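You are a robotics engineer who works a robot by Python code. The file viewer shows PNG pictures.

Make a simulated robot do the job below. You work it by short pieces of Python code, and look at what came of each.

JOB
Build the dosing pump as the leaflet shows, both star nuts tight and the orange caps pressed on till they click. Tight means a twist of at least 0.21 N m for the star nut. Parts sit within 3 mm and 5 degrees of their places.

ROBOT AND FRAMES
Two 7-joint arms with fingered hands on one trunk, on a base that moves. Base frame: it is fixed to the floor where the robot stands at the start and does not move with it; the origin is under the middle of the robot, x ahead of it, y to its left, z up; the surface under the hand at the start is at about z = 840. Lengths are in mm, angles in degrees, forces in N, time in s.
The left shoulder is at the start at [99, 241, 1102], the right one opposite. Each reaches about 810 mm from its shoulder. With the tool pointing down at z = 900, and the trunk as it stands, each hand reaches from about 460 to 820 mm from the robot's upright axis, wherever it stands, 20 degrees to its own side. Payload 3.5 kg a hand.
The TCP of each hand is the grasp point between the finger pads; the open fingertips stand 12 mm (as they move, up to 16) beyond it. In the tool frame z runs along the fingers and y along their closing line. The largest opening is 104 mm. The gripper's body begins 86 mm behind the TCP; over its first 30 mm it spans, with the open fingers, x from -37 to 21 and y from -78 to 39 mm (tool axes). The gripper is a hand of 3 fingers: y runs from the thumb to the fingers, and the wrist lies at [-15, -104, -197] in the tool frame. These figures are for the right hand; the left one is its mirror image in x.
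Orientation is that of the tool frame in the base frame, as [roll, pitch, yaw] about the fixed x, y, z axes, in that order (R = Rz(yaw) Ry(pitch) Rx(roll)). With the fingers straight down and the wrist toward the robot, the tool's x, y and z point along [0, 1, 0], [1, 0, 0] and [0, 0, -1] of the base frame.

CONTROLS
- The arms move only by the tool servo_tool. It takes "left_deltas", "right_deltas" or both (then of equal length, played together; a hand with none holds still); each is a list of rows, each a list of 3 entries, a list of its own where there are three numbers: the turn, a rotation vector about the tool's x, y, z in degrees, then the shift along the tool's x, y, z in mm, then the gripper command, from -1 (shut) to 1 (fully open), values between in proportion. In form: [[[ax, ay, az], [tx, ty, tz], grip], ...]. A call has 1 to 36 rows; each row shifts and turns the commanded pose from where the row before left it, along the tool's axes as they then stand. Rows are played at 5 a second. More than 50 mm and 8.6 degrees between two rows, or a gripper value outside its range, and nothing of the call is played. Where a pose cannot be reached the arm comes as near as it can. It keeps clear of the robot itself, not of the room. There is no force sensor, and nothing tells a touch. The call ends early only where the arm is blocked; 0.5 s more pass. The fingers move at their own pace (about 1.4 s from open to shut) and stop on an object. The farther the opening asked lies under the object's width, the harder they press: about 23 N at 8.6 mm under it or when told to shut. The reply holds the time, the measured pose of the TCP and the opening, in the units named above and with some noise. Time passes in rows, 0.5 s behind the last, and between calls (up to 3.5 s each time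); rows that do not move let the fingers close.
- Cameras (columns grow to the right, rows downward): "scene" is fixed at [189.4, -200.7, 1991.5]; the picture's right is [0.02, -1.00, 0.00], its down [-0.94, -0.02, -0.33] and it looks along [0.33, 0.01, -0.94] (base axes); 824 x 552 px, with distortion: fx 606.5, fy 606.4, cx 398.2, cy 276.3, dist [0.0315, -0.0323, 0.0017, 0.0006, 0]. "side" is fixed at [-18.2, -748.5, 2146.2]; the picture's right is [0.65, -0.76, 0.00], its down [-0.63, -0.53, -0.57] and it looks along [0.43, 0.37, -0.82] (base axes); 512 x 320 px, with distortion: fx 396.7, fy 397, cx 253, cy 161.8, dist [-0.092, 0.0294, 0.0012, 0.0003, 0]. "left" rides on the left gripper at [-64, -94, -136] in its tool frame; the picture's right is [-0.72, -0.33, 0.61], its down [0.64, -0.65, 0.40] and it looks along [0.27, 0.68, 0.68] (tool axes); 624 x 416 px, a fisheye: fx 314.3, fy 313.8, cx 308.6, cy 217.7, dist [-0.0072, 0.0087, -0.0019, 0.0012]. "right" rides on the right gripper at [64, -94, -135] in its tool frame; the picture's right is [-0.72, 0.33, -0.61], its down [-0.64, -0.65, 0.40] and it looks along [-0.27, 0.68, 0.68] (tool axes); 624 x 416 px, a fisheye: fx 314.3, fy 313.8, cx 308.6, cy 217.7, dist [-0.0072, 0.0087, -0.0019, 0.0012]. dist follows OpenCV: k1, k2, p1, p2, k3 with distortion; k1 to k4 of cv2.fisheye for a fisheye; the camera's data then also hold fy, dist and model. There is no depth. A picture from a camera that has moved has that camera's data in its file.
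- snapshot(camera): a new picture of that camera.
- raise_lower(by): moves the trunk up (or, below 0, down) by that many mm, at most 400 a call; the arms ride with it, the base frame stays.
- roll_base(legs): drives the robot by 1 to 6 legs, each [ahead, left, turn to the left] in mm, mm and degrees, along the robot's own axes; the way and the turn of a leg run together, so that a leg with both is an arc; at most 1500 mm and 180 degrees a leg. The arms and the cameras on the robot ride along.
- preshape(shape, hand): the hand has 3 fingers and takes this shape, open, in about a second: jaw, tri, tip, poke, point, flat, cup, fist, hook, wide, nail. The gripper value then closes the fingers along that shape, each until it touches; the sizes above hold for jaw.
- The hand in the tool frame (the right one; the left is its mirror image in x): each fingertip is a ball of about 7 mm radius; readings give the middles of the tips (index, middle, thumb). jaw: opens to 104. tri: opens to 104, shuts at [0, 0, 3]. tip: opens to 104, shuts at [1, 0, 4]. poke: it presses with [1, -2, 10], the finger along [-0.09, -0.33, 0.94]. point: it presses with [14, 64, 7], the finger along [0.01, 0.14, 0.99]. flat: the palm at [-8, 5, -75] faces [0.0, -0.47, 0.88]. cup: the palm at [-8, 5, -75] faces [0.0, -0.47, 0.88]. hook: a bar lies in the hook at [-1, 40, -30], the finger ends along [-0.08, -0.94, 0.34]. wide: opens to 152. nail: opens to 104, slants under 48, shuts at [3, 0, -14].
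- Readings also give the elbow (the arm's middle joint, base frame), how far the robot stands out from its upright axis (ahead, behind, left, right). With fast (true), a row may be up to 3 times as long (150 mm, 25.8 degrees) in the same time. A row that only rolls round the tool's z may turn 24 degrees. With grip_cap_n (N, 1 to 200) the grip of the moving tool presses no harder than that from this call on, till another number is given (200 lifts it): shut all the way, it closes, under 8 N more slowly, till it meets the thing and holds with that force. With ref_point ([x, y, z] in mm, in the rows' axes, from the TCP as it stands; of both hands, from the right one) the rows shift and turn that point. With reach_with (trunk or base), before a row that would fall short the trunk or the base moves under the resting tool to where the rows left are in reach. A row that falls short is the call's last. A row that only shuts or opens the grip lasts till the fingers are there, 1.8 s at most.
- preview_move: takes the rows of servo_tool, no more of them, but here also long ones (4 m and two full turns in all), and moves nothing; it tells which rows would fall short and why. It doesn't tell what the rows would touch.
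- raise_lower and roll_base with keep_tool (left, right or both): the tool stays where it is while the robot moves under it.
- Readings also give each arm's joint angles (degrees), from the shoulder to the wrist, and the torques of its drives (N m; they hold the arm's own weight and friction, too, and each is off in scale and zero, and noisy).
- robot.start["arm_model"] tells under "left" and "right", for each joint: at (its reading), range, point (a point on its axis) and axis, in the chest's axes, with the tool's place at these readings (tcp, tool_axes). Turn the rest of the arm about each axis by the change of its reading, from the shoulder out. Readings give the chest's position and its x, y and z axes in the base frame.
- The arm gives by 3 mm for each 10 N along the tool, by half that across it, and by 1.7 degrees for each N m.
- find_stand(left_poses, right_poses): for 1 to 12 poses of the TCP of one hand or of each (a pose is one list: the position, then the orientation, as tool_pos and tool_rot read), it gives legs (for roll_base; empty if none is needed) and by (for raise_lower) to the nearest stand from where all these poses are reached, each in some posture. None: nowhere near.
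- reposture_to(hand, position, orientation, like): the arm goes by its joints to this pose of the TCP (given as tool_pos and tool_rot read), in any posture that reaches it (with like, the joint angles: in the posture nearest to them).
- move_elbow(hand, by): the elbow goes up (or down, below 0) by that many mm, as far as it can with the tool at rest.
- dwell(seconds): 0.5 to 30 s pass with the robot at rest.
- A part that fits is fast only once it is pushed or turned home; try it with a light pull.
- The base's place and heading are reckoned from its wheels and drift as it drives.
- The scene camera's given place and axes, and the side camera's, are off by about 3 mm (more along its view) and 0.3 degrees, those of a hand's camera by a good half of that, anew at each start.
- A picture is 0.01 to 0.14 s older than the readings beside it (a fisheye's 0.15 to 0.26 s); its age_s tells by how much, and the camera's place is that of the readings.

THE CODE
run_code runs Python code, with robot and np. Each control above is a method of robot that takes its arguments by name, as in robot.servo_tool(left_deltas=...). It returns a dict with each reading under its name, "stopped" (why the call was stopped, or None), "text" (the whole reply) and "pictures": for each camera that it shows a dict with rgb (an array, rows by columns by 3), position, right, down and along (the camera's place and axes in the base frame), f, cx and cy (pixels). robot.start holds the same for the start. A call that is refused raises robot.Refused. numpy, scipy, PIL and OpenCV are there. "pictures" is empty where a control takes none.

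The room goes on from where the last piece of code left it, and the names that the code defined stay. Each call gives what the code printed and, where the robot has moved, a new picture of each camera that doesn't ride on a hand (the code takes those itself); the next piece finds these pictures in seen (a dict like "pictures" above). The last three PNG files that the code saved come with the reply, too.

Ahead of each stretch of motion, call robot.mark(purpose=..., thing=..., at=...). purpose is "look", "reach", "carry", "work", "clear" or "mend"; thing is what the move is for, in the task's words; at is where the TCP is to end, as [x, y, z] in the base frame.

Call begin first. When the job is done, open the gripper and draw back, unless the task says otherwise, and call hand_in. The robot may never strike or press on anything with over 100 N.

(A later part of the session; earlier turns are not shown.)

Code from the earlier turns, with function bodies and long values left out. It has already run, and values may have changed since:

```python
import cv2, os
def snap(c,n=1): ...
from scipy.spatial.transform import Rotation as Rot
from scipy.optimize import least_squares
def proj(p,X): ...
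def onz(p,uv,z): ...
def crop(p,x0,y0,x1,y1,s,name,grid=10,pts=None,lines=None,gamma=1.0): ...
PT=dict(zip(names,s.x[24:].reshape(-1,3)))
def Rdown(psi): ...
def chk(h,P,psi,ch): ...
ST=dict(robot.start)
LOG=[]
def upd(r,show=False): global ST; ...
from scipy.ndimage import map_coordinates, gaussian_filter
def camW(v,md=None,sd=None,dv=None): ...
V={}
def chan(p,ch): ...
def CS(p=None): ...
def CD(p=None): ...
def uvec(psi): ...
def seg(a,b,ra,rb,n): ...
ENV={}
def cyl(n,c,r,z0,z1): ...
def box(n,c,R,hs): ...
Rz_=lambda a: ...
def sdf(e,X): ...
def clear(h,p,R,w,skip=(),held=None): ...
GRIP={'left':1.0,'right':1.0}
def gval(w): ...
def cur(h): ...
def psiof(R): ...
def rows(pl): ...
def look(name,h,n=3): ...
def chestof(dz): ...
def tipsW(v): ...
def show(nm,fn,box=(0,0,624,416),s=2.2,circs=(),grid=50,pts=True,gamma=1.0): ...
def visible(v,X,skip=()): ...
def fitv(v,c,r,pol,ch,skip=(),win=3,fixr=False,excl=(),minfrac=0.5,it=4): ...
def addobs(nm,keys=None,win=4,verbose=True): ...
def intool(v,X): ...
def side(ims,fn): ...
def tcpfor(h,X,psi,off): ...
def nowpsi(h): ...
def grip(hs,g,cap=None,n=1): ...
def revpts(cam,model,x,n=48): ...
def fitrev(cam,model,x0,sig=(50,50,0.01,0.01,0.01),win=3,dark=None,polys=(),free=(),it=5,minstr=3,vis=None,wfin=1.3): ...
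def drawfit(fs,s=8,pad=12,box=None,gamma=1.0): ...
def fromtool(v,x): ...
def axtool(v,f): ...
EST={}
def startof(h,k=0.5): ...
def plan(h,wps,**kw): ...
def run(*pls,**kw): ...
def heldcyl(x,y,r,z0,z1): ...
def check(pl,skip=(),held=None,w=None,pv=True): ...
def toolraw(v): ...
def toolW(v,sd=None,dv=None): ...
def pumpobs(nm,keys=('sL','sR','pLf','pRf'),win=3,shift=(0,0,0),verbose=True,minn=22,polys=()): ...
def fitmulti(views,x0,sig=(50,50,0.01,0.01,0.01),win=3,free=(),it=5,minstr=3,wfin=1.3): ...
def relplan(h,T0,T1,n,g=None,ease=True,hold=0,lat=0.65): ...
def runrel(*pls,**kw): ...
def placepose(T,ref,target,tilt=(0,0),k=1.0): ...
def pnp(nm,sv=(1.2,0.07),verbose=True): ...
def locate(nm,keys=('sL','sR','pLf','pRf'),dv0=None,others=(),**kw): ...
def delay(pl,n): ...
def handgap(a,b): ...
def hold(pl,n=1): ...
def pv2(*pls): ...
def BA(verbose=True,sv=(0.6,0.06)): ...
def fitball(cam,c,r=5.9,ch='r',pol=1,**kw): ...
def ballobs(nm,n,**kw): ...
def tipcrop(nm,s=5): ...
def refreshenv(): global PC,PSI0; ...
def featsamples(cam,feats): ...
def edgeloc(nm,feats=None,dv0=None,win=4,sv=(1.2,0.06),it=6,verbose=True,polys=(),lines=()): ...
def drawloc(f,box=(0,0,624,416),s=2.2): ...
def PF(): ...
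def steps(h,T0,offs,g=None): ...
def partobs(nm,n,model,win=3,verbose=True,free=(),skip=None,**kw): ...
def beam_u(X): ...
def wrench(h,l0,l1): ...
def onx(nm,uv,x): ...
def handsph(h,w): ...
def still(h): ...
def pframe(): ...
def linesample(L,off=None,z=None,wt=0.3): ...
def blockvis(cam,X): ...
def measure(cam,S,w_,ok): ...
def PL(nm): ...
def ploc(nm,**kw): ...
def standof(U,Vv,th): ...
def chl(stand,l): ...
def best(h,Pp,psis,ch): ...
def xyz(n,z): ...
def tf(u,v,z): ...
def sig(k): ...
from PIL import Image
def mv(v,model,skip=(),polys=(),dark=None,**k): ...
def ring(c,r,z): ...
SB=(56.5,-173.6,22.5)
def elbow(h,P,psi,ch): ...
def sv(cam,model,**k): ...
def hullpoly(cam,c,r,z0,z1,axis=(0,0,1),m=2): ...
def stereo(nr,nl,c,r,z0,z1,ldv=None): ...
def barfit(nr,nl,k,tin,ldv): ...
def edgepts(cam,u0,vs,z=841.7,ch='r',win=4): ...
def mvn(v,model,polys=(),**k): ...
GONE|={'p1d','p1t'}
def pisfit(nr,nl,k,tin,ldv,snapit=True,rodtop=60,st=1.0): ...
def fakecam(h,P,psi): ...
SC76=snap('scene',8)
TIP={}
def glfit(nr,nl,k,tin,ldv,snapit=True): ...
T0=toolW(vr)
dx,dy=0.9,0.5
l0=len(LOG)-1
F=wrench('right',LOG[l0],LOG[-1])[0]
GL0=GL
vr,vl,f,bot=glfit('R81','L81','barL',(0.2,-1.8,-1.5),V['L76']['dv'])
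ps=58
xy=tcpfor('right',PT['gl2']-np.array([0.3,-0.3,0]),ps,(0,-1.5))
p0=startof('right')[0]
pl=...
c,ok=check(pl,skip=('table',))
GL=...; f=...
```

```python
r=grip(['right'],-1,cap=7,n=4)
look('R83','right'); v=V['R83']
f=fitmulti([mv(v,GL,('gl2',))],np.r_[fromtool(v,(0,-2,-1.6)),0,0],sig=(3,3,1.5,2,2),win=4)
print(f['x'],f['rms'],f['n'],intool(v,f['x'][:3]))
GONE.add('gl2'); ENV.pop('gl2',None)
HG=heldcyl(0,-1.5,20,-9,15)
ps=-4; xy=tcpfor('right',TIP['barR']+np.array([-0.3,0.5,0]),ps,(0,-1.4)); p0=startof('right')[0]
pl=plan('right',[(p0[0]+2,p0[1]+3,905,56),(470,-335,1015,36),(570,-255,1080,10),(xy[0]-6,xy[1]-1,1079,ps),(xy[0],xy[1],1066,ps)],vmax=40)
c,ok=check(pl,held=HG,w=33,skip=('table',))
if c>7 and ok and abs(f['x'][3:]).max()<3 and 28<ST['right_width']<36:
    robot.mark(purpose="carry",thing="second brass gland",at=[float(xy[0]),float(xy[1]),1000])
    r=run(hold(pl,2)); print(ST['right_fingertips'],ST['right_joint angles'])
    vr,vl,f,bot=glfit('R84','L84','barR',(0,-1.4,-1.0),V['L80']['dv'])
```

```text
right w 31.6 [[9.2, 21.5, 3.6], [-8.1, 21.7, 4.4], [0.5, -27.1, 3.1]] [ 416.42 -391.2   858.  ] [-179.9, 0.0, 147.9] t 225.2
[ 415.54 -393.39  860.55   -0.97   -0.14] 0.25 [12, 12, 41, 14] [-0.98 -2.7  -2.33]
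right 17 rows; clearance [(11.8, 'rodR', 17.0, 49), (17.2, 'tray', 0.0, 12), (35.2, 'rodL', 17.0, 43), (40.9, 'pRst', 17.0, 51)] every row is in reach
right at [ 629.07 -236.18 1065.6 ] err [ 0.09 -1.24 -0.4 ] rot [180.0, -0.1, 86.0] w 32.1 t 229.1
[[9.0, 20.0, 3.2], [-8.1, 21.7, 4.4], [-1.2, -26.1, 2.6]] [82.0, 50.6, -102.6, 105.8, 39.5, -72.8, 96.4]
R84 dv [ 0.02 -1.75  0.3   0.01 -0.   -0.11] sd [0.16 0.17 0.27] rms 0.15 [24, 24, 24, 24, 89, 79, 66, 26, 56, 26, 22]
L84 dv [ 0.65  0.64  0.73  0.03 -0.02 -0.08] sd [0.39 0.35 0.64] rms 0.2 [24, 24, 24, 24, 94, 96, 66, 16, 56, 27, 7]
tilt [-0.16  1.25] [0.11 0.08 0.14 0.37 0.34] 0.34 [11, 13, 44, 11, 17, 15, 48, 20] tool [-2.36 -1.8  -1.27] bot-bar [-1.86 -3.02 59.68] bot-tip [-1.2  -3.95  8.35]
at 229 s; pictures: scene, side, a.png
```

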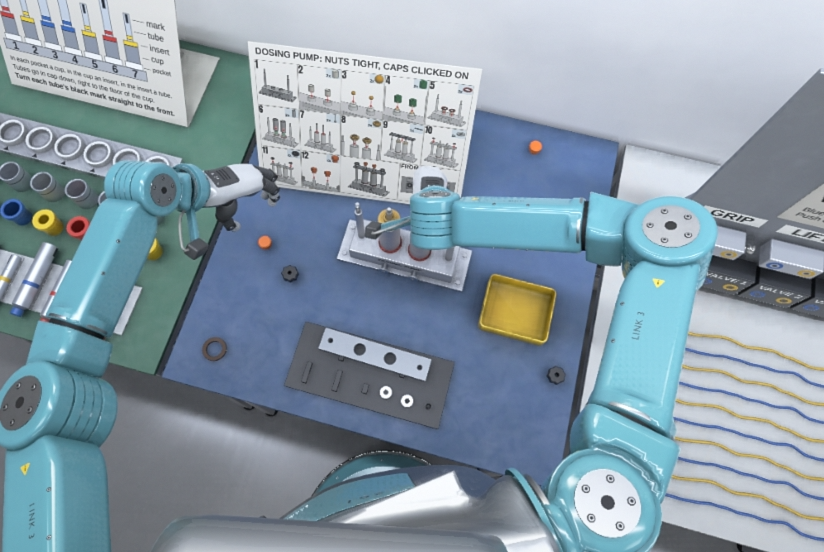

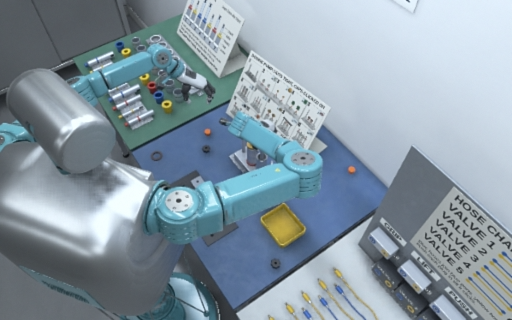

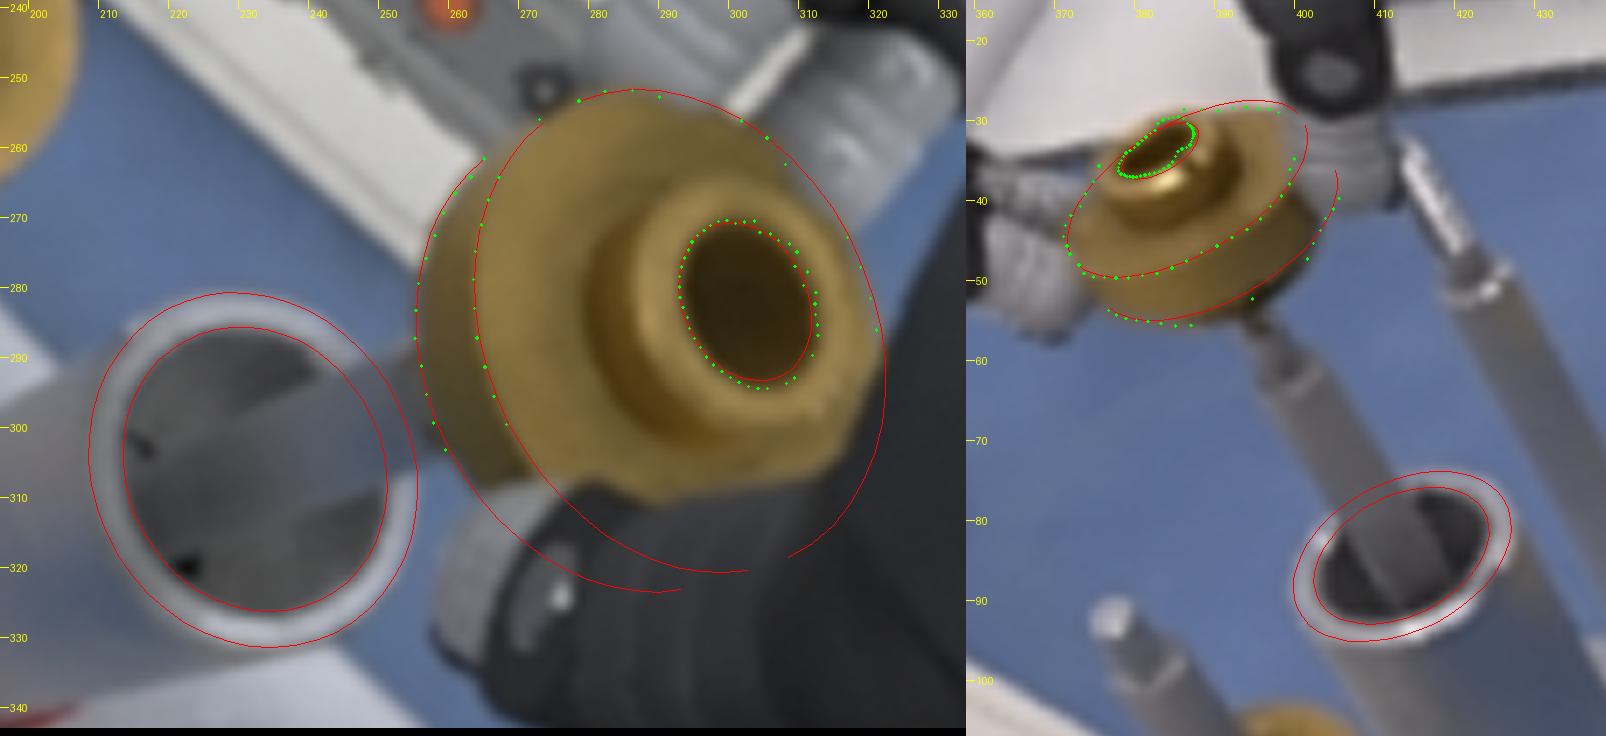

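```python
T0=toolW(vr); dx,dy=1.3,3.5; l0=len(LOG)-1
r=runrel(steps('right',T0,[(dx*.6,dy*.6,-1),(dx,dy,-3)]+[(dx,dy,z) for z in (-6,-11,-15,-18,-21,-25,-28,-28)]))
F=wrench('right',LOG[l0],LOG[-1])[0]; print(F)
vr,vl,f,bot=glfit('R85','L85','barR',(-2.3,-1.8,-1.3),V['L80']['dv'])
```

```text
right at [ 630.26 -232.58 1037.7 ] moved [  1.2   3.6 -27.9] asked [  1.3   3.5 -28. ] rot [180.0, -0.1, 86.0] w 32.2 t 231.2
[-0.35 -0.27  0.34]
R85 dv [ 0.01 -0.95  1.58  0.04 -0.03 -0.12] sd [0.14 0.15 0.24] rms 0.15 [24, 24, 24, 24, 93, 71, 66, 25, 54, 27, 21]
L85 dv [ 0.63  0.69  0.6   0.03 -0.02 -0.08] sd [0.4  0.35 0.64] rms 0.2 [24, 24, 24, 24, 95, 97, 66, 16, 56, 27, 7]
tilt [ 0.31 -0.23] [0.11 0.1  0.14 0.4  0.38] 0.34 [10, 12, 41, 11, 19, 20, 48, 20] tool [-2.05 -2.11 -0.95] bot-bar [-0.87  1.32 32.79] bot-tip [ -0.21   0.39 -18.54]
at 231 s; pictures: scene, side, a.png
```

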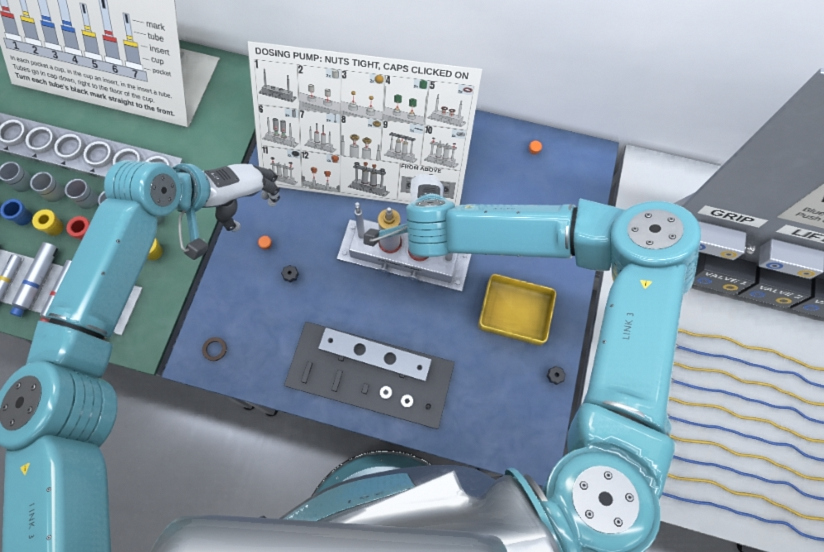

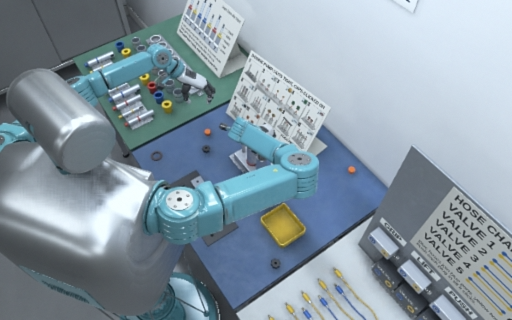

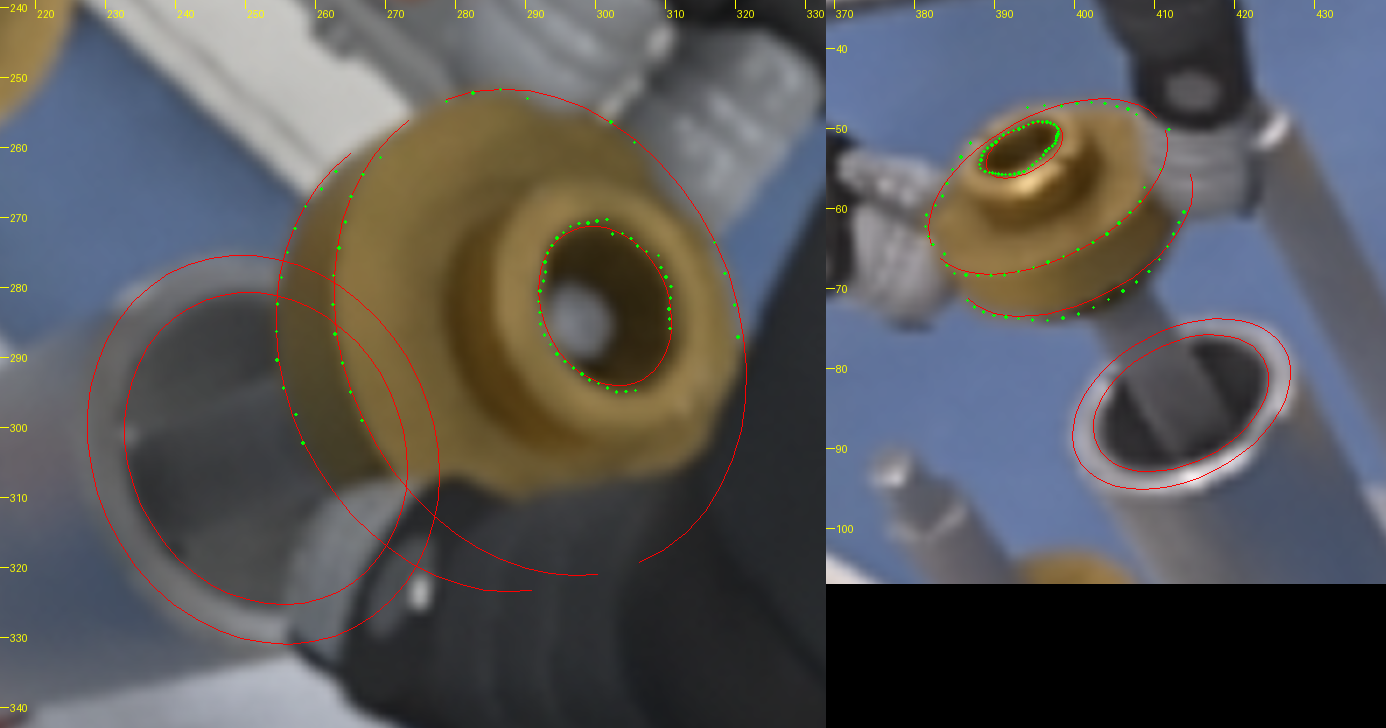

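```python
T0=toolW(vr); dx,dy=0.7,-1.1; l0=len(LOG)-1
r=runrel(steps('right',T0,[(dx*.5,dy*.5,-3)]+[(dx,dy,z) for z in (-9,-17,-25,-30,-33,-36,-38.5,-39.7,-39.7)]))
F=wrench('right',LOG[l0],LOG[-1])[0]; print(F)
GL=[('c',19.8,0,1,'r','far'),('c',19.8,-8.8,1,'r','near'),('c',19.8,0,1,'R','near'),('c',10.2,7,1,'R','near')]; GL1=GL
vr,vl,f,bot=glfit('R86','L86','barR',(-2.1,-2,-1),V['L80']['dv']); print(f['x'][:3])
```

```text
right at [ 629.76 -232.18 1000.8 ] moved [ -0.5   0.4 -36.9] asked [  0.7  -1.1 -39.7] rot [179.9, -0.2, 86.0] w 30.4 t 233.3
[1.15 0.29 2.43]
R86 dv [ 0.66 -0.69 -0.35  0.04 -0.03 -0.12] sd [0.11 0.11 0.21] rms 0.15 [24, 24, 24, 24, 81, 41, 66, 19, 51, 27, 18]
L86 dv [ 0.64  0.61  0.52  0.03 -0.02 -0.08] sd [0.38 0.33 0.6 ] rms 0.15 [24, 24, 24, 24, 94, 66, 66, 15, 56, 27, 7]
tilt [-1.07  0.21] [0.13 0.1  0.18 0.39 0.42] 0.25 [7, 13, 11, 19, 21, 18, 22, 22] tool [-2.33 -1.75 -0.47] bot-bar [ 0.18  0.95 -6.72] bot-tip [  0.84   0.02 -58.05]
[ 628.78 -235.03 1001.08]
at 233 s; pictures: scene, side, a.png
```

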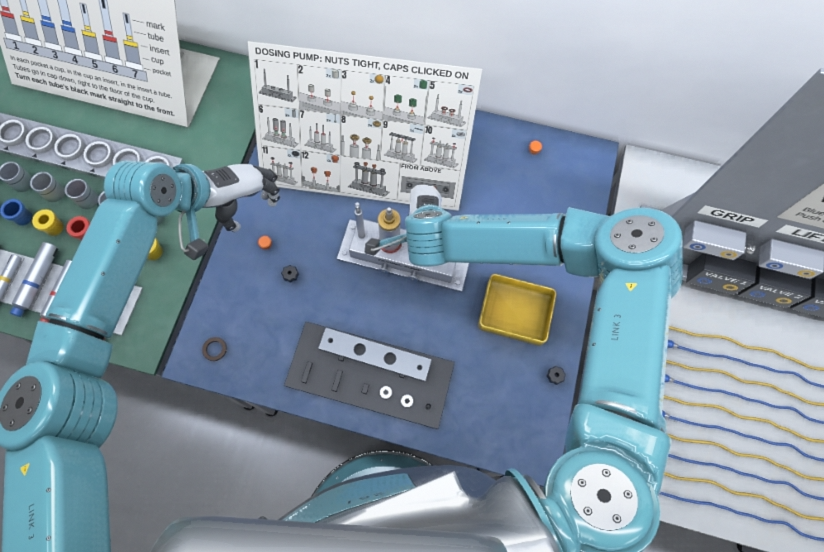

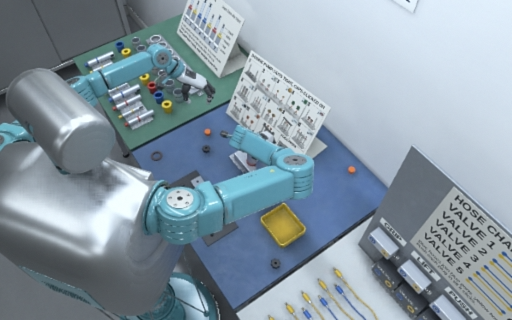

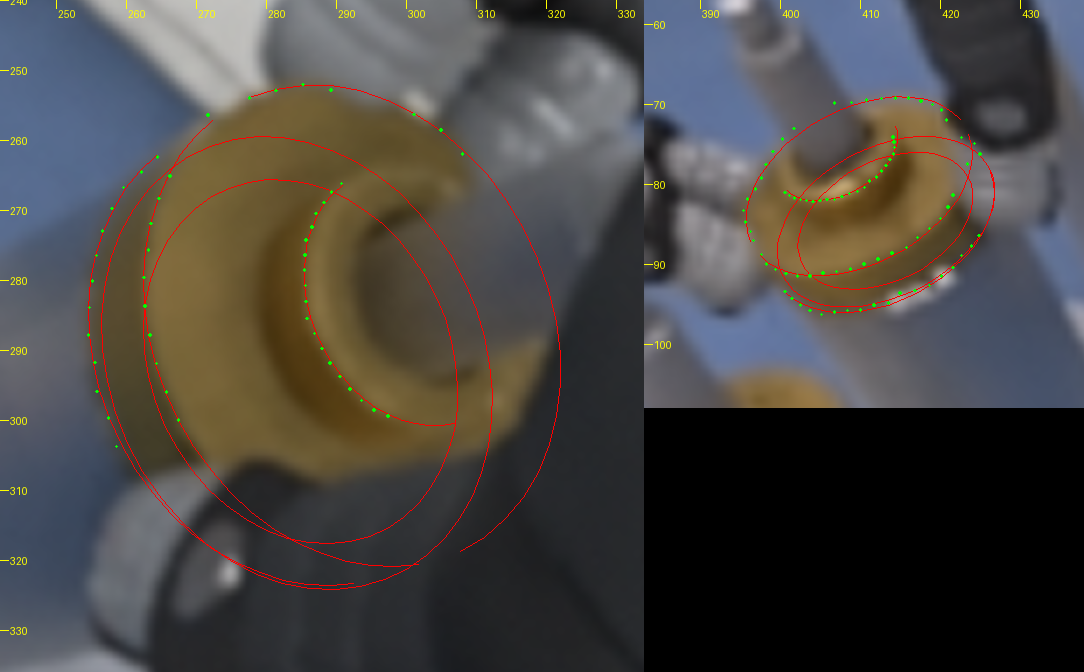

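```python
robot.mark(purpose="clear",thing="second brass gland",at=[630,-233,1065])
r=grip(['right'],gval(56),n=1)
cyl('glR',PT['barR'],20,991,1001.3); cyl('bossR',PT['barR'],10.3,1001,1008.3)
look('R87','right'); look('L87','left'); ploc('R87'); ploc('L87',dv0=V['L80']['dv'])
cs=CS(snap('scene',8)); V['R82']['dv']=np.array([0.5,-0.3,-0.8,0,0,-0.08])
old={k:PT[k].copy() for k in('b1','b2','b3','b4')}
for k,rr in (('b1',4.75),('b2',11.5),('b3',11.5),('b4',4.75)):
    M=[('c',rr,0,-1,'y','all')]
    f=fitmulti([sv(cs,M),sv(CS(SC76),M),mvn(V['L76'],M),mvn(V['L87'],M),mvn(V['R82'],M)],np.r_[PT[k]+[{'b1':1.2,'b2':0.2,'b3':-0.9,'b4':-2}[k],0,0],0,0],sig=(3,3,.7,.01,.01),win=2.5,free=((0,'r'),))
    print(k,f['x'][:3],f['x'][:3]-old[k],f['ex'],f['sd'][:3],f['rms'],f['n']); PT[k]=f['x'][:3].copy()
side([crop(V['R82']['pic'],110,0,330,180,5,None,gamma=0.8),crop(cs,280,315,460,435,5,None)],'a.png')
```

```text
right w 54.6 [[9.0, 34.4, 3.6], [-8.7, 35.3, 4.3], [0.4, -35.6, 3.3]] [ 631.26 -232.58  998.2 ] [180.0, -0.1, 86.0] t 234.7
R87 dv [-0.15 -0.36 -0.57  0.03 -0.02 -0.09] sd [0.14 0.12 0.23] rms 0.15 [24, 24, 17, 12, 79, 4, 66, 19, 50, 27, 18]
L87 dv [ 0.49  0.74  0.94  0.03 -0.02 -0.08] sd [0.39 0.33 0.6 ] rms 0.15 [24, 22, 24, 24, 94, 60, 66, 16, 56, 27, 7]
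b1 [451.24 -69.54 865.86] [ 1.65 -1.19 -0.03] [0.1] [0.08 0.06 0.09] 0.2 [48, 48, 48, 48, 48]
b2 [ 435.33 -125.14  866.27] [ 0.22 -0.61  0.38] [-0.12] [0.06 0.06 0.09] 0.1 [48, 48, 48, 48, 39]
b3 [ 419.08 -182.84  866.27] [-1.02 -0.17  0.35] [-0.1] [0.06 0.06 0.08] 0.1 [48, 48, 48, 48, 33]
b4 [ 403.3  -238.58  866.15] [-2.27  0.19  0.21] [-0.09] [0.07 0.07 0.08] 0.15 [48, 48, 48, 48, 40]
at 235 s; pictures: scene, side, a.png
```

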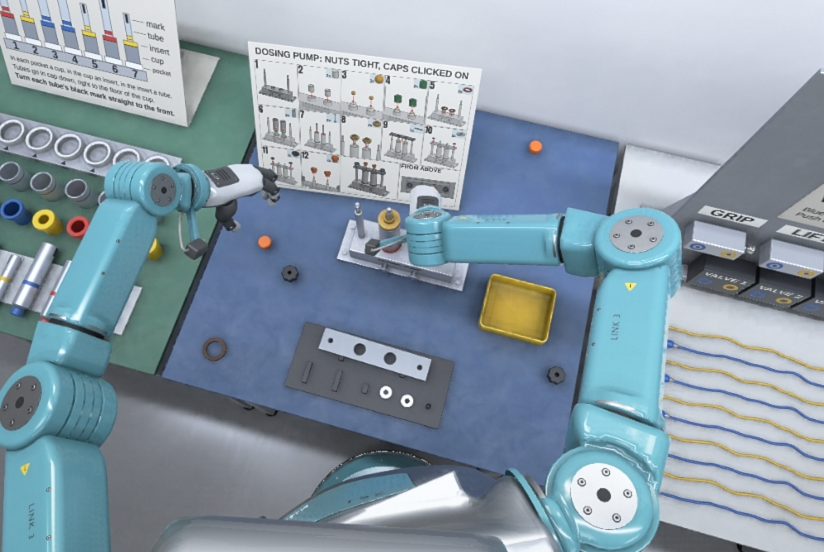

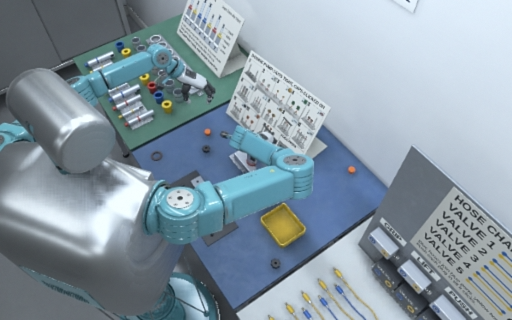

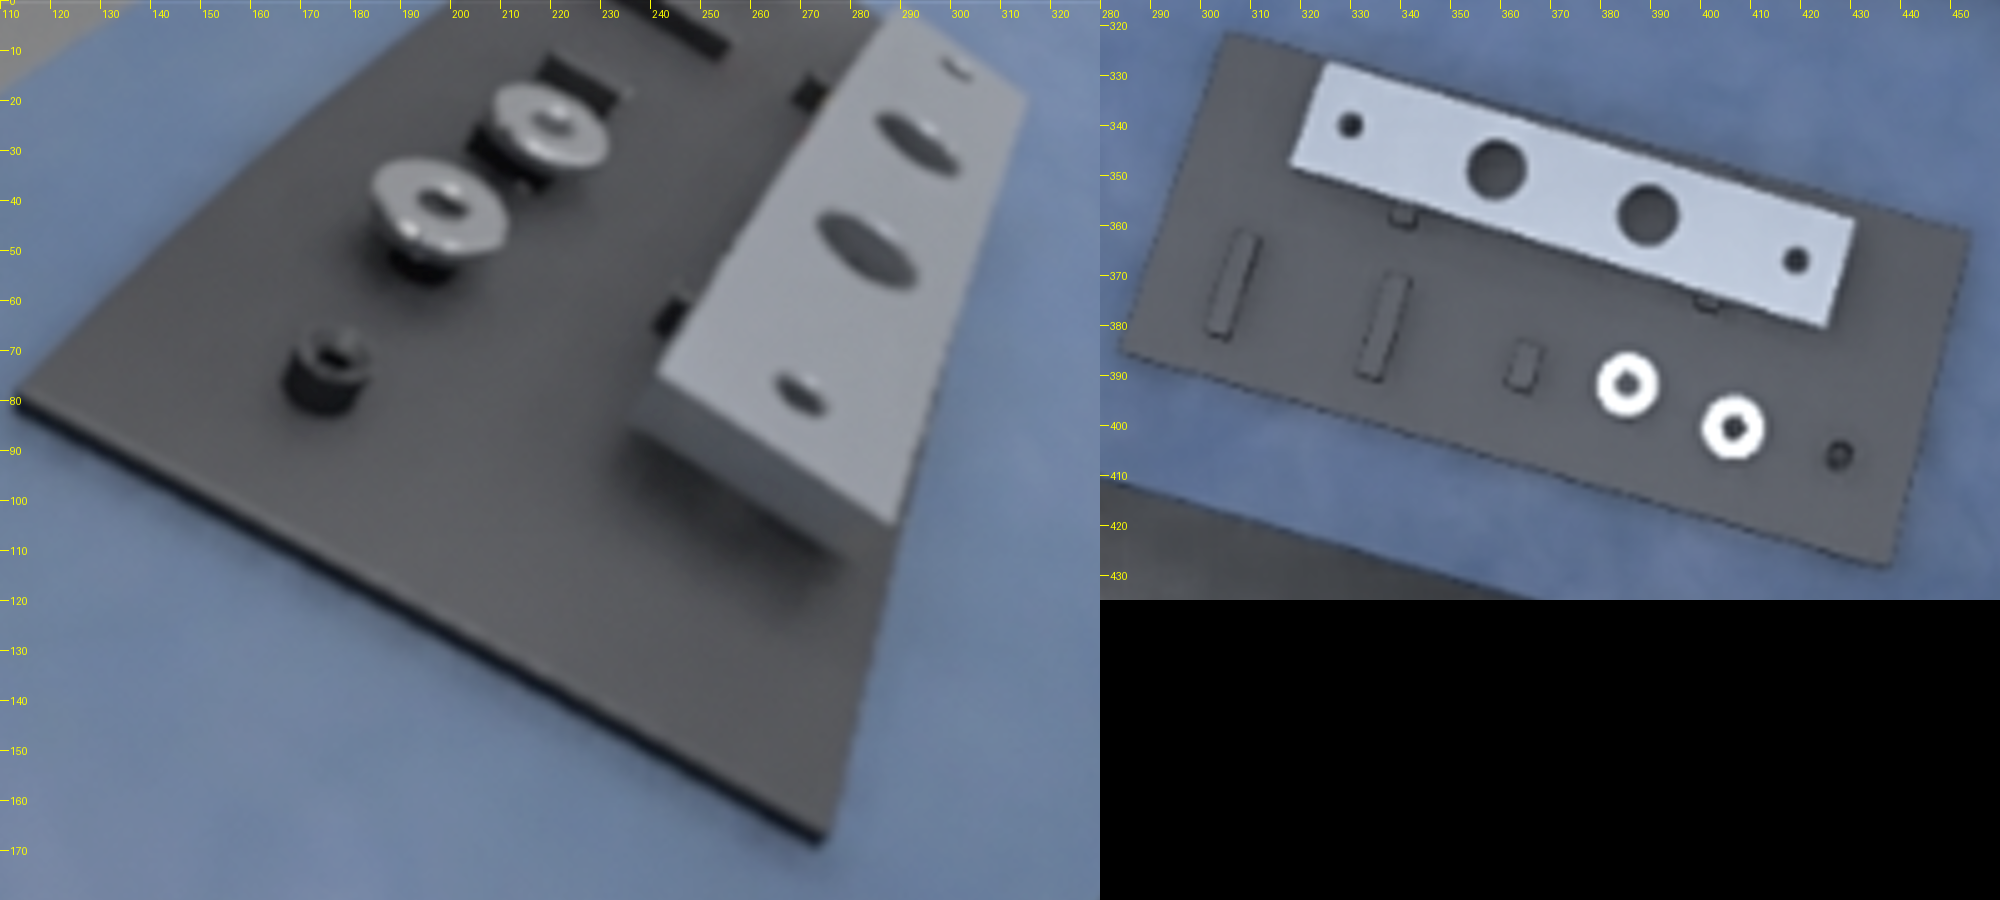

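```python
c=camW(V['R82']); A=onz(c,(241,74.7),866.2).ravel(); B=onz(c,(288.5,104.8),866.2).ravel(); print(A,B,np.linalg.norm(A-B))
for X,uv in ((A,(235,85.7)),(B,(279.5,112))):
    zs=np.arange(845,866,0.1); e=[np.linalg.norm(proj(c,np.r_[X[:2],z])[0]-uv) for z in zs]; print(866.2-zs[np.argmin(e)],min(e))
# generic rigid edge fit; bridge frame: x across (u), y along (v), z up, origin top centre
def bridgemodel(W=21.2,L=107,T=12,edges=True):
    M=[]
    for y,r in ((88,4.7),(30,11.4),(-30,11.4),(-88,4.7)):
        t=np.linspace(0,2*np.pi,36 if r<6 else 40,endpoint=False); e=np.stack([np.cos(t),np.sin(t),0*t],1)
        M.append(dict(n='h%d'%y,X=e*r+[0,y,0],T=np.stack([-np.sin(t),np.cos(t),0*t],1),e=e,pol=0,w=1.0))
    if edges:
        ys=np.arange(-L+4,L-3,5.); xs=np.arange(-W+3,W-2,3.)
        for s in(1,-1):
            M.append(dict(n='l%d'%s,X=np.c_[s*W+0*ys,ys,0*ys],T=np.tile([0,1.,0],(len(ys),1)),e=np.tile([s,0,0.],(len(ys),1)),pol=0,w=0.6))
            M.append(dict(n='e%d'%s,X=np.c_[xs,s*L+0*xs,0*xs],T=np.tile([1.,0,0],(len(xs),1)),e=np.tile([0,s,0.],(len(xs),1)),pol=0,w=0.6))
    return M
def Rb(x): return Rot.from_euler('z',x[5],degrees=True).as_matrix()@Rot.from_rotvec(np.radians([x[3],x[4],0])).as_matrix()
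def fitrigid(views,M,x0,sig,win=3,it=5,wfin=1.3,minstr=3,free=()):
    x0=np.array(x0,float); x=x0.copy(); sig=np.array(sig,float); ex=np.zeros(len(free))
    def W(x,ex,m,X,e):
        for g,d in zip(free,ex):
            if m['n'] in g: X=X+e*d
        return X@Rb(x).T+x[:3]
    C=[chan(v['cam'],'y') for v in views]
    for i in range(it):
        w_=max(wfin,win*0.6**i); Ms=[]; R=Rb(x)
        for vi,v in enumerate(views):
            cam=v['cam']
            for m in M:
                if m['n'] in v.get('omit',()): continue
                Xw=W(x,ex,m,m['X'],m['e']); u=proj(cam,Xw); tg=proj(cam,Xw+0.05*m['T']@R.T)-u; tg/=np.linalg.norm(tg,axis=1,keepdims=True)
                nr=np.stack([tg[:,1],-tg[:,0]],1); nr*=np.sign(((proj(cam,Xw+0.05*m['e']@R.T)-u)*nr).sum(1))[:,None]
                s=np.arange(-w_-1,w_+1.01,0.05); Q=u[:,None]+s[None,:,None]*nr[:,None]
                pr=map_coordinates(C[vi],[Q[...,1],Q[...,0]],order=3,mode='nearest'); g=-gaussian_filter(pr,(0,8),order=(0,1),mode='nearest')*20
                g=(np.abs(g) if m['pol']==0 else g*m['pol'])[:,20:-20]; ss=s[20:-20]; j=g.argmax(1); mm=u+ss[j][:,None]*nr
                H,Wd=C[vi].shape; ok=(j>0)&(j<len(ss)-1)&(g.max(1)>minstr)&(u.min(1)>2)&(u[:,0]<Wd-3)&(u[:,1]<H-3)
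                if v.get('vis') is not None: ok&=v['vis'](Xw)
                for pl in v.get('polys',()): ok&=np.array([cv2.pointPolygonTest(np.array(pl,np.float32),(float(a),float(b)),False)<0 for a,b in u])
                Ms.append((vi,m,ok,mm[ok],nr[ok]))
        N=sum(len(a[3]) for a in Ms)
        fn=lambda z: np.concatenate([((proj(views[vi]['cam'],W(z[:6],z[6:],m,m['X'][ok],m['e'][ok]))-mm)*nr).sum(1)/0.3*m['w'] for vi,m,ok,mm,nr in Ms if ok.any()]+[(z[:6]-x0)/sig,z[6:]/5])
        def loss(z2):
            rho=np.stack([np.log1p(z2),1/(1+z2),-1/(1+z2)**2]); rho[0,N:]=z2[N:]; rho[1,N:]=1; rho[2,N:]=0; return rho
        so=least_squares(fn,np.r_[x,ex],loss=loss,x_scale=np.r_[np.minimum(sig,1),np.ones(len(ex))]); x=so.x[:6]; ex=so.x[6:]
    sd=np.sqrt(np.diag(np.linalg.pinv(so.jac.T@so.jac)))
    per=[dict(cam=v['cam'],lines=[proj(v['cam'],W(x,ex,m,m['X'],m['e'])) for m in M],m=np.vstack([a[3] for a in Ms if a[0]==vi])) for vi,v in enumerate(views)]
    return dict(x=x,ex=ex,sd=sd,rms=round(0.3*float(np.sqrt(np.median(so.fun[:N]**2))),2),n=[len(a[3]) for a in Ms],per=per,R=Rb(x))
fb=fitrigid([sv(cs,None),mvn(V['L87'],None),mvn(V['R82'],None)],bridgemodel(),[427.2,-154,866.2,0,0,-15.8],(2,2,.5,.1,.1,1),free=(('l1','l-1'),('e1','e-1'),('h88','h-88'),('h30','h-30')),win=4)
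print(fb['x'],fb['ex'],fb['sd'],fb['rms'],fb['n'])
side([drawfit(p,s=4) for p in fb['per']],'a.png')
```

```text
[ 378.52 -250.11  866.2 ] [ 419.36 -260.61  866.2 ] 42.17129785330648
10.899999999997704 1.552476140060121
10.299999999997567 1.621391630911599
[ 427.2  -154.09  866.24   -0.06    0.04  -15.8 ] [-0.05 -1.68  0.05 -0.02] [0.04 0.05 0.06 0.04 0.1  0.04 0.05 0.11 0.06 0.05] 0.12 [36, 40, 40, 36, 42, 13, 42, 13, 36, 40, 40, 36, 42, 13, 42, 13, 28, 34, 28, 28, 42, 12, 40, 13]
at 235 s; pictures: a.png
```

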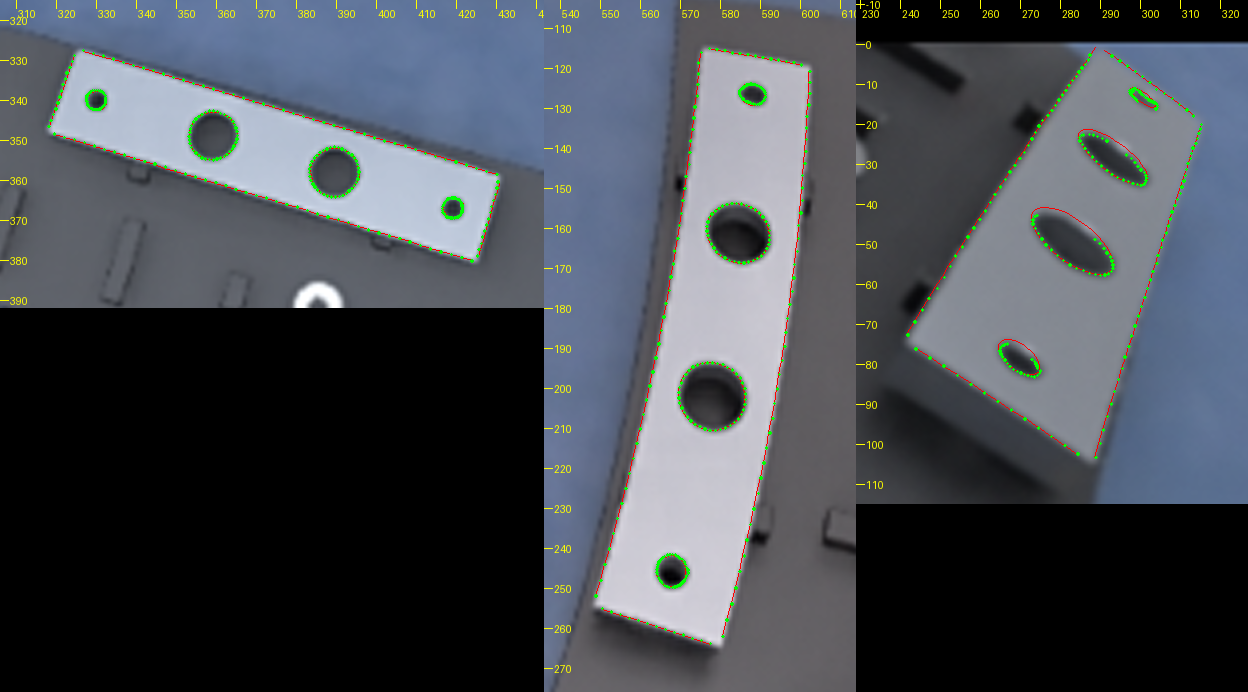

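```python
BM=bridgemodel(21.15,105.3); BC=fb['x'][:3].copy()
box('bridge',BC-[0,0,5.3],Rz_(-15.8),(21.2,105.3,5.3))
print([ (k,np.round(ENV[k][1],0),ENV[k][2:] if ENV[k][0]=='c' else ENV[k][3]) for k in('rib1','rib2','rrib1','rrib2','w1','w2')])
ps=-15.8; xy=tcpfor('right',BC-np.array([0.3,-0.3,0]),ps,(0,-1.3)); p0=startof('right')[0]
pl=plan('right',[(p0[0],p0[1],1045,-4),(605,-224,1076,-6),(510,-185,1030,-12),(xy[0]+8,xy[1]-3,935,ps),(xy[0],xy[1],895,ps),(xy[0],xy[1],864.7,ps)],slow=(22,11),g=gval(62))
c,ok=check(pl,skip=('table',))
if c>5.5 and ok:
    robot.mark(purpose="reach",thing="bridge plate",at=[float(xy[0]),float(xy[1]),864.7])
    r=run(hold(pl,1)); print(ST['right_fingertips'],ST['right_joint angles'])
    look('R88','right'); look('L88','left'); v=V['R88']
    fb=fitrigid([mv(v,None,('bridge',))],BM,[*BC,0,0,-15.8],(3,3,2,.1,.1,1),win=5)
    print(fb['x'],fb['sd'],fb['rms'],fb['n'],intool(v,fb['x'][:3]),psiof(toolW(v)[1]))
    drawfit(fb['per'][0],s=2.5,box=(0,0,624,416)).save('a.png')
```

```text
[('rib1', array([ 439., -110.,  850.]), array([30.,  5.,  4.])), ('rib2', array([ 418., -190.,  850.]), array([30.,  5.,  4.])), ('rrib1', array([393., -26., 851.]), array([23. ,  4.5,  4.6])), ('rrib2', array([378., -84., 851.]), array([23. ,  4.5,  4.6])), ('w1', array([ 357., -177.]), (11, 842.3, np.float64(858.9989951665746))), ('w2', array([ 342., -216.]), (11, 842.3, np.float64(858.9995836882067)))]
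right 16 rows; clearance [(5.8, 'glR', 0.0, 20), (6.4, 'barR', 0.0, 20), (8.9, 'bridge', 15.3, 20), (14.9, 'rodR', 5.3, 10)] every row is in reach
right at [ 427.98 -154.19  865.4 ] err [-0.17 -0.05  0.7 ] rot [180.0, 0.1, 74.0] w 61.1 t 238.2
[[9.4, 37.2, 3.5], [-9.1, 37.9, 4.1], [-0.5, -37.9, 2.8]] [53.0, 19.1, -112.3, 93.8, 19.6, -90.3, 138.1]
[ 427.12 -154.37  862.17    0.01   -0.05  -15.72] [0.1  0.06 0.16 0.09 0.09 0.08] 0.14 [36, 36, 4, 0, 24, 13, 23, 0] [-1.21 -0.76  2.65] -15.955036107581504
at 238 s; pictures: scene, side, a.png
```

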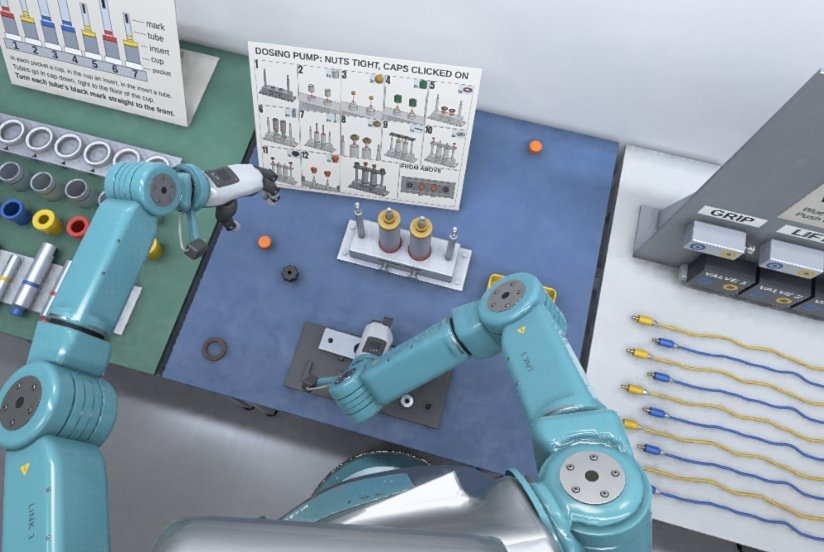

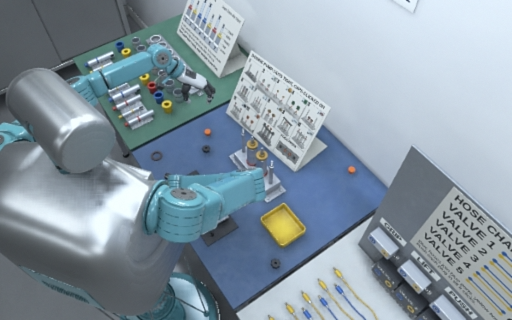

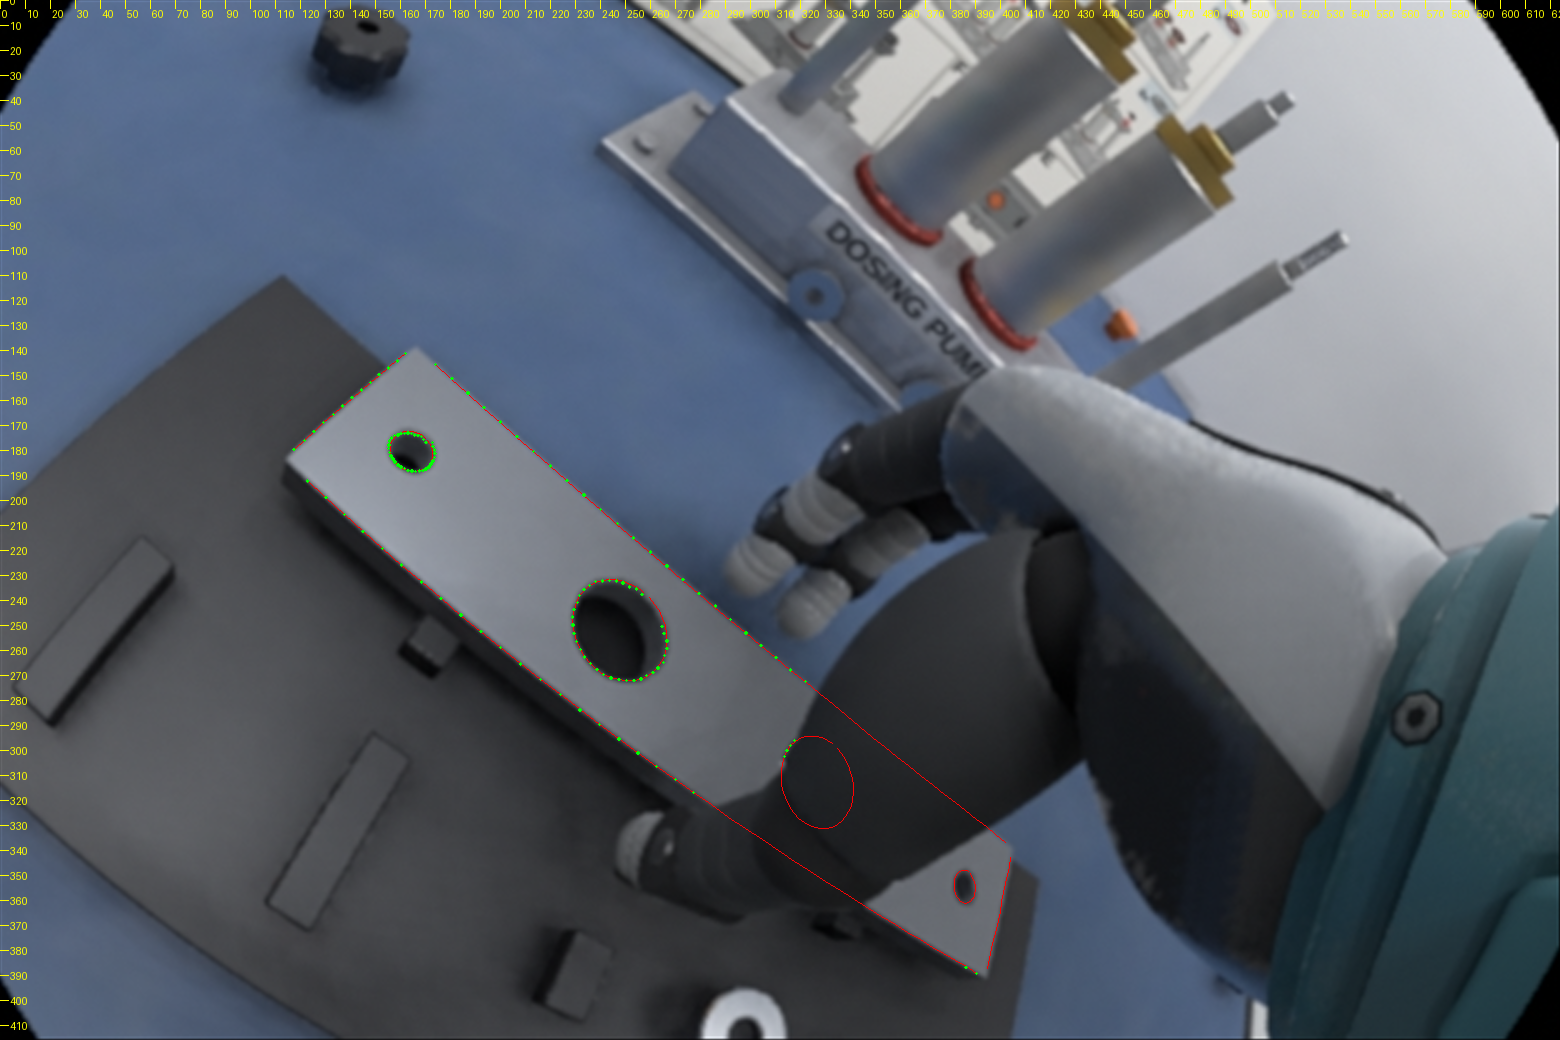

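```python
ploc('R88',win=6); ploc('L88',dv0=V['L80']['dv'])
HANDPOLY=[(232,345),(245,318),(280,318),(304,305),(316,270),(335,240),(380,215),(624,215),(624,416),(480,416),(432,312),(345,366),(290,372),(250,360)]
fb=fitrigid([mvn(V['R88'],None,polys=[HANDPOLY,[(280,245),(285,200),(380,150),(420,215),(330,262),(315,260)]])],BM,[*BC,0,0,-15.8],(3,3,3,.3,.3,1),win=5)
print(fb['x'],fb['sd'],fb['rms'],fb['n'],intool(v,fb['x'][:3]),psiof(toolW(v)[1]), toolW(v)[0])
side([crop(V['L88']['pic'],520,110,624,270,6,None,gamma=0.7)],'a.png')
```

```text
R88 dv [ 0.36 -0.5   3.24  0.02 -0.03 -0.01] sd [0.46 0.26 0.33] rms 0.15 [24, 18, 0, 0, 39, 22, 47, 7, 31, 27, 0]
L88 dv [ 0.64  0.56  0.73  0.03 -0.02 -0.09] sd [0.37 0.32 0.57] rms 0.15 [24, 24, 24, 21, 94, 99, 66, 16, 56, 27, 7]
[ 427.39 -154.86  865.43    0.02   -0.12  -15.82] [0.07 0.05 0.1  0.07 0.18 0.05] 0.12 [36, 36, 0, 36, 23, 13, 30, 13] [-1.23 -0.85  2.62] -15.969134524302598 [ 428.55 -153.92  868.06]
at 238 s; pictures: a.png
```

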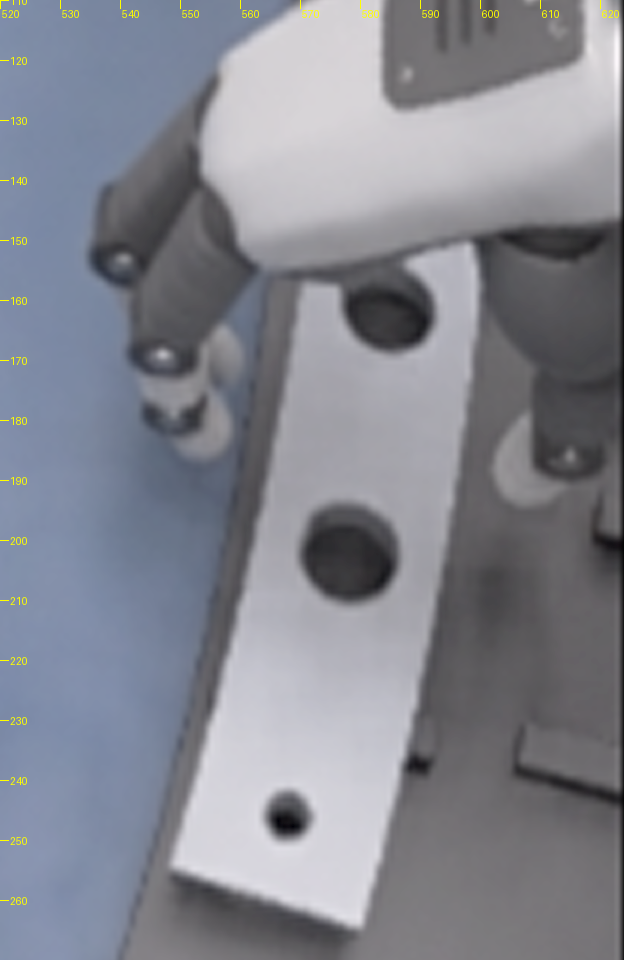

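```python
T0=toolW(v); d=T0[1]@np.array([-1.1,0.3,4.2])
r=runrel(steps('right',T0,[tuple(d*0.6),tuple(d),tuple(d)]))
look('R89','right'); v=V['R89']; v['dv']=V['R88']['dv'].copy()
FPOLY=[(280,245),(285,200),(380,150),(420,215),(330,262),(315,260)]
fb=fitrigid([mvn(v,None,polys=[HANDPOLY,FPOLY])],BM,[*BC,0,0,-15.8],(3,3,3,.3,.3,1),win=5)
tb=intool(v,fb['x'][:3]); print(fb['x'],fb['rms'],fb['n'],tb)
if abs(tb[2]+1.7)<1.3:
    r=grip(['right'],-1,cap=15,n=3); LG=len(LOG)-1
    look('R90','right'); v=V['R90']; v['dv']=V['R88']['dv'].copy()
    HANDPOLY=[(242,335),(252,306),(280,303),(304,300),(316,270),(335,240),(380,215),(624,215),(624,416),(480,416),(432,312),(345,360),(290,366),(250,350)]
    FPOLY=[(272,255),(280,200),(380,150),(420,215),(330,275),(305,275)]
    fb=fitrigid([mvn(v,None,polys=[HANDPOLY,FPOLY])],BM,[*BC,0,0,-15.8],(3,3,3,2,2,2),win=5)
    print(fb['x'],fb['sd'],fb['rms'],fb['n'],intool(v,fb['x'][:3]),psiof(toolW(v)[1]))
    drawfit(fb['per'][0],s=4,box=(90,120,440,416)).save('a.png')
```

```text
right at [ 427.28 -154.79  860.5 ] moved [-0.7 -0.6 -4.9] asked [-0.01 -1.14 -4.2 ] rot [-179.9, 0.0, 74.0] w 61.1 t 239.0
[ 426.43 -154.95  868.68   -0.05   -0.15  -15.79] 0.12 [36, 34, 0, 36, 18, 13, 31, 13] [-0.13 -1.22 -5.05]
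at 239 s; pictures: scene, side
```

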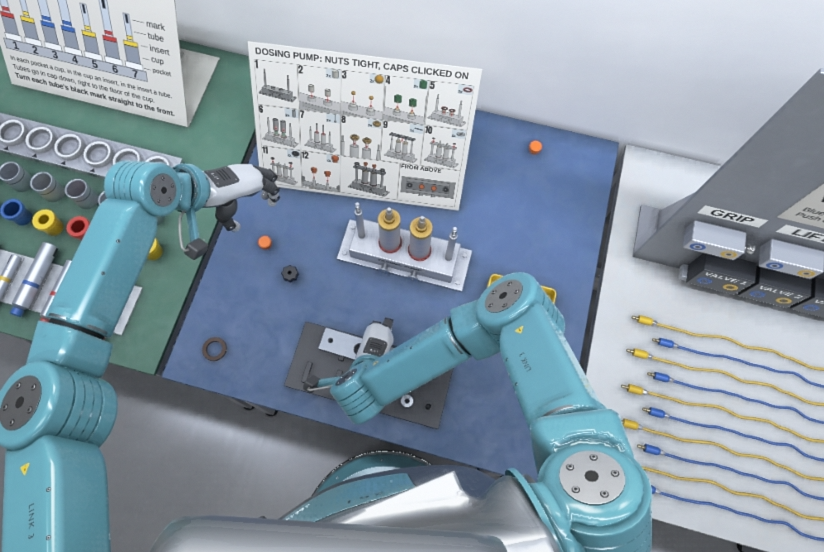

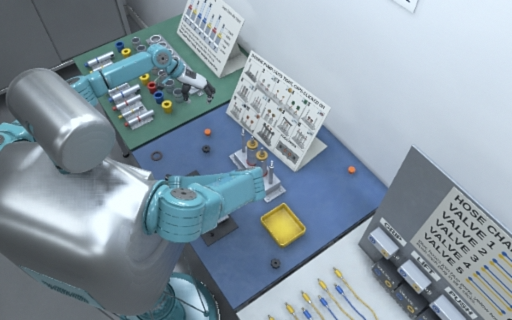

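```python
r=upd(robot.servo_tool(right_deltas=[[[0,0,0],[0,0,-3.0],gval(54)],[[0,0,0],[0,0,0],gval(50)]]+[[[0,0,0],[0,0,0],-1]]*3,grip_cap_n=15)); GRIP['right']=-1.0; EST.pop('right',None); LG=len(LOG)-1
print(ST['right_width'],ST['right_fingertips'],cur('right')[0])
look('R90','right'); v=V['R90']; ploc('R90')
HANDPOLY=[(242,335),(252,306),(280,303),(304,300),(316,270),(335,240),(380,215),(624,215),(624,416),(480,416),(432,312),(345,360),(290,366),(250,350)]
FPOLY=[(272,255),(280,200),(380,150),(420,215),(330,275),(305,275)]
fb=fitrigid([mvn(v,None,polys=[HANDPOLY,FPOLY])],BM,[*BC,0,0,-15.8],(3,3,3,2,2,2),win=5)
print(fb['x'],fb['sd'],fb['rms'],fb['n'],intool(v,fb['x'][:3]),psiof(toolW(v)[1]))
drawfit(fb['per'][0],s=4,box=(90,120,440,416)).save('a.png')
```

```text
37.8 [[8.4, 25.0, 4.9], [-9.6, 25.3, 3.6], [-0.1, -25.1, 2.8]] [ 427.68 -155.39  862.4 ]
R90 dv [-0.28 -0.02 -0.32  0.04 -0.01 -0.01] sd [0.43 0.26 0.33] rms 0.15 [24, 20, 0, 0, 32, 27, 48, 8, 31, 27, 0]
[ 427.25 -154.93  866.23   -0.25   -0.13  -16.18] [0.08 0.06 0.11 0.09 0.22 0.06] 0.12 [36, 37, 0, 36, 17, 13, 29, 13] [ 0.07 -0.15 -3.58] -15.97266842930546
at 241 s; pictures: scene, side, a.png
```

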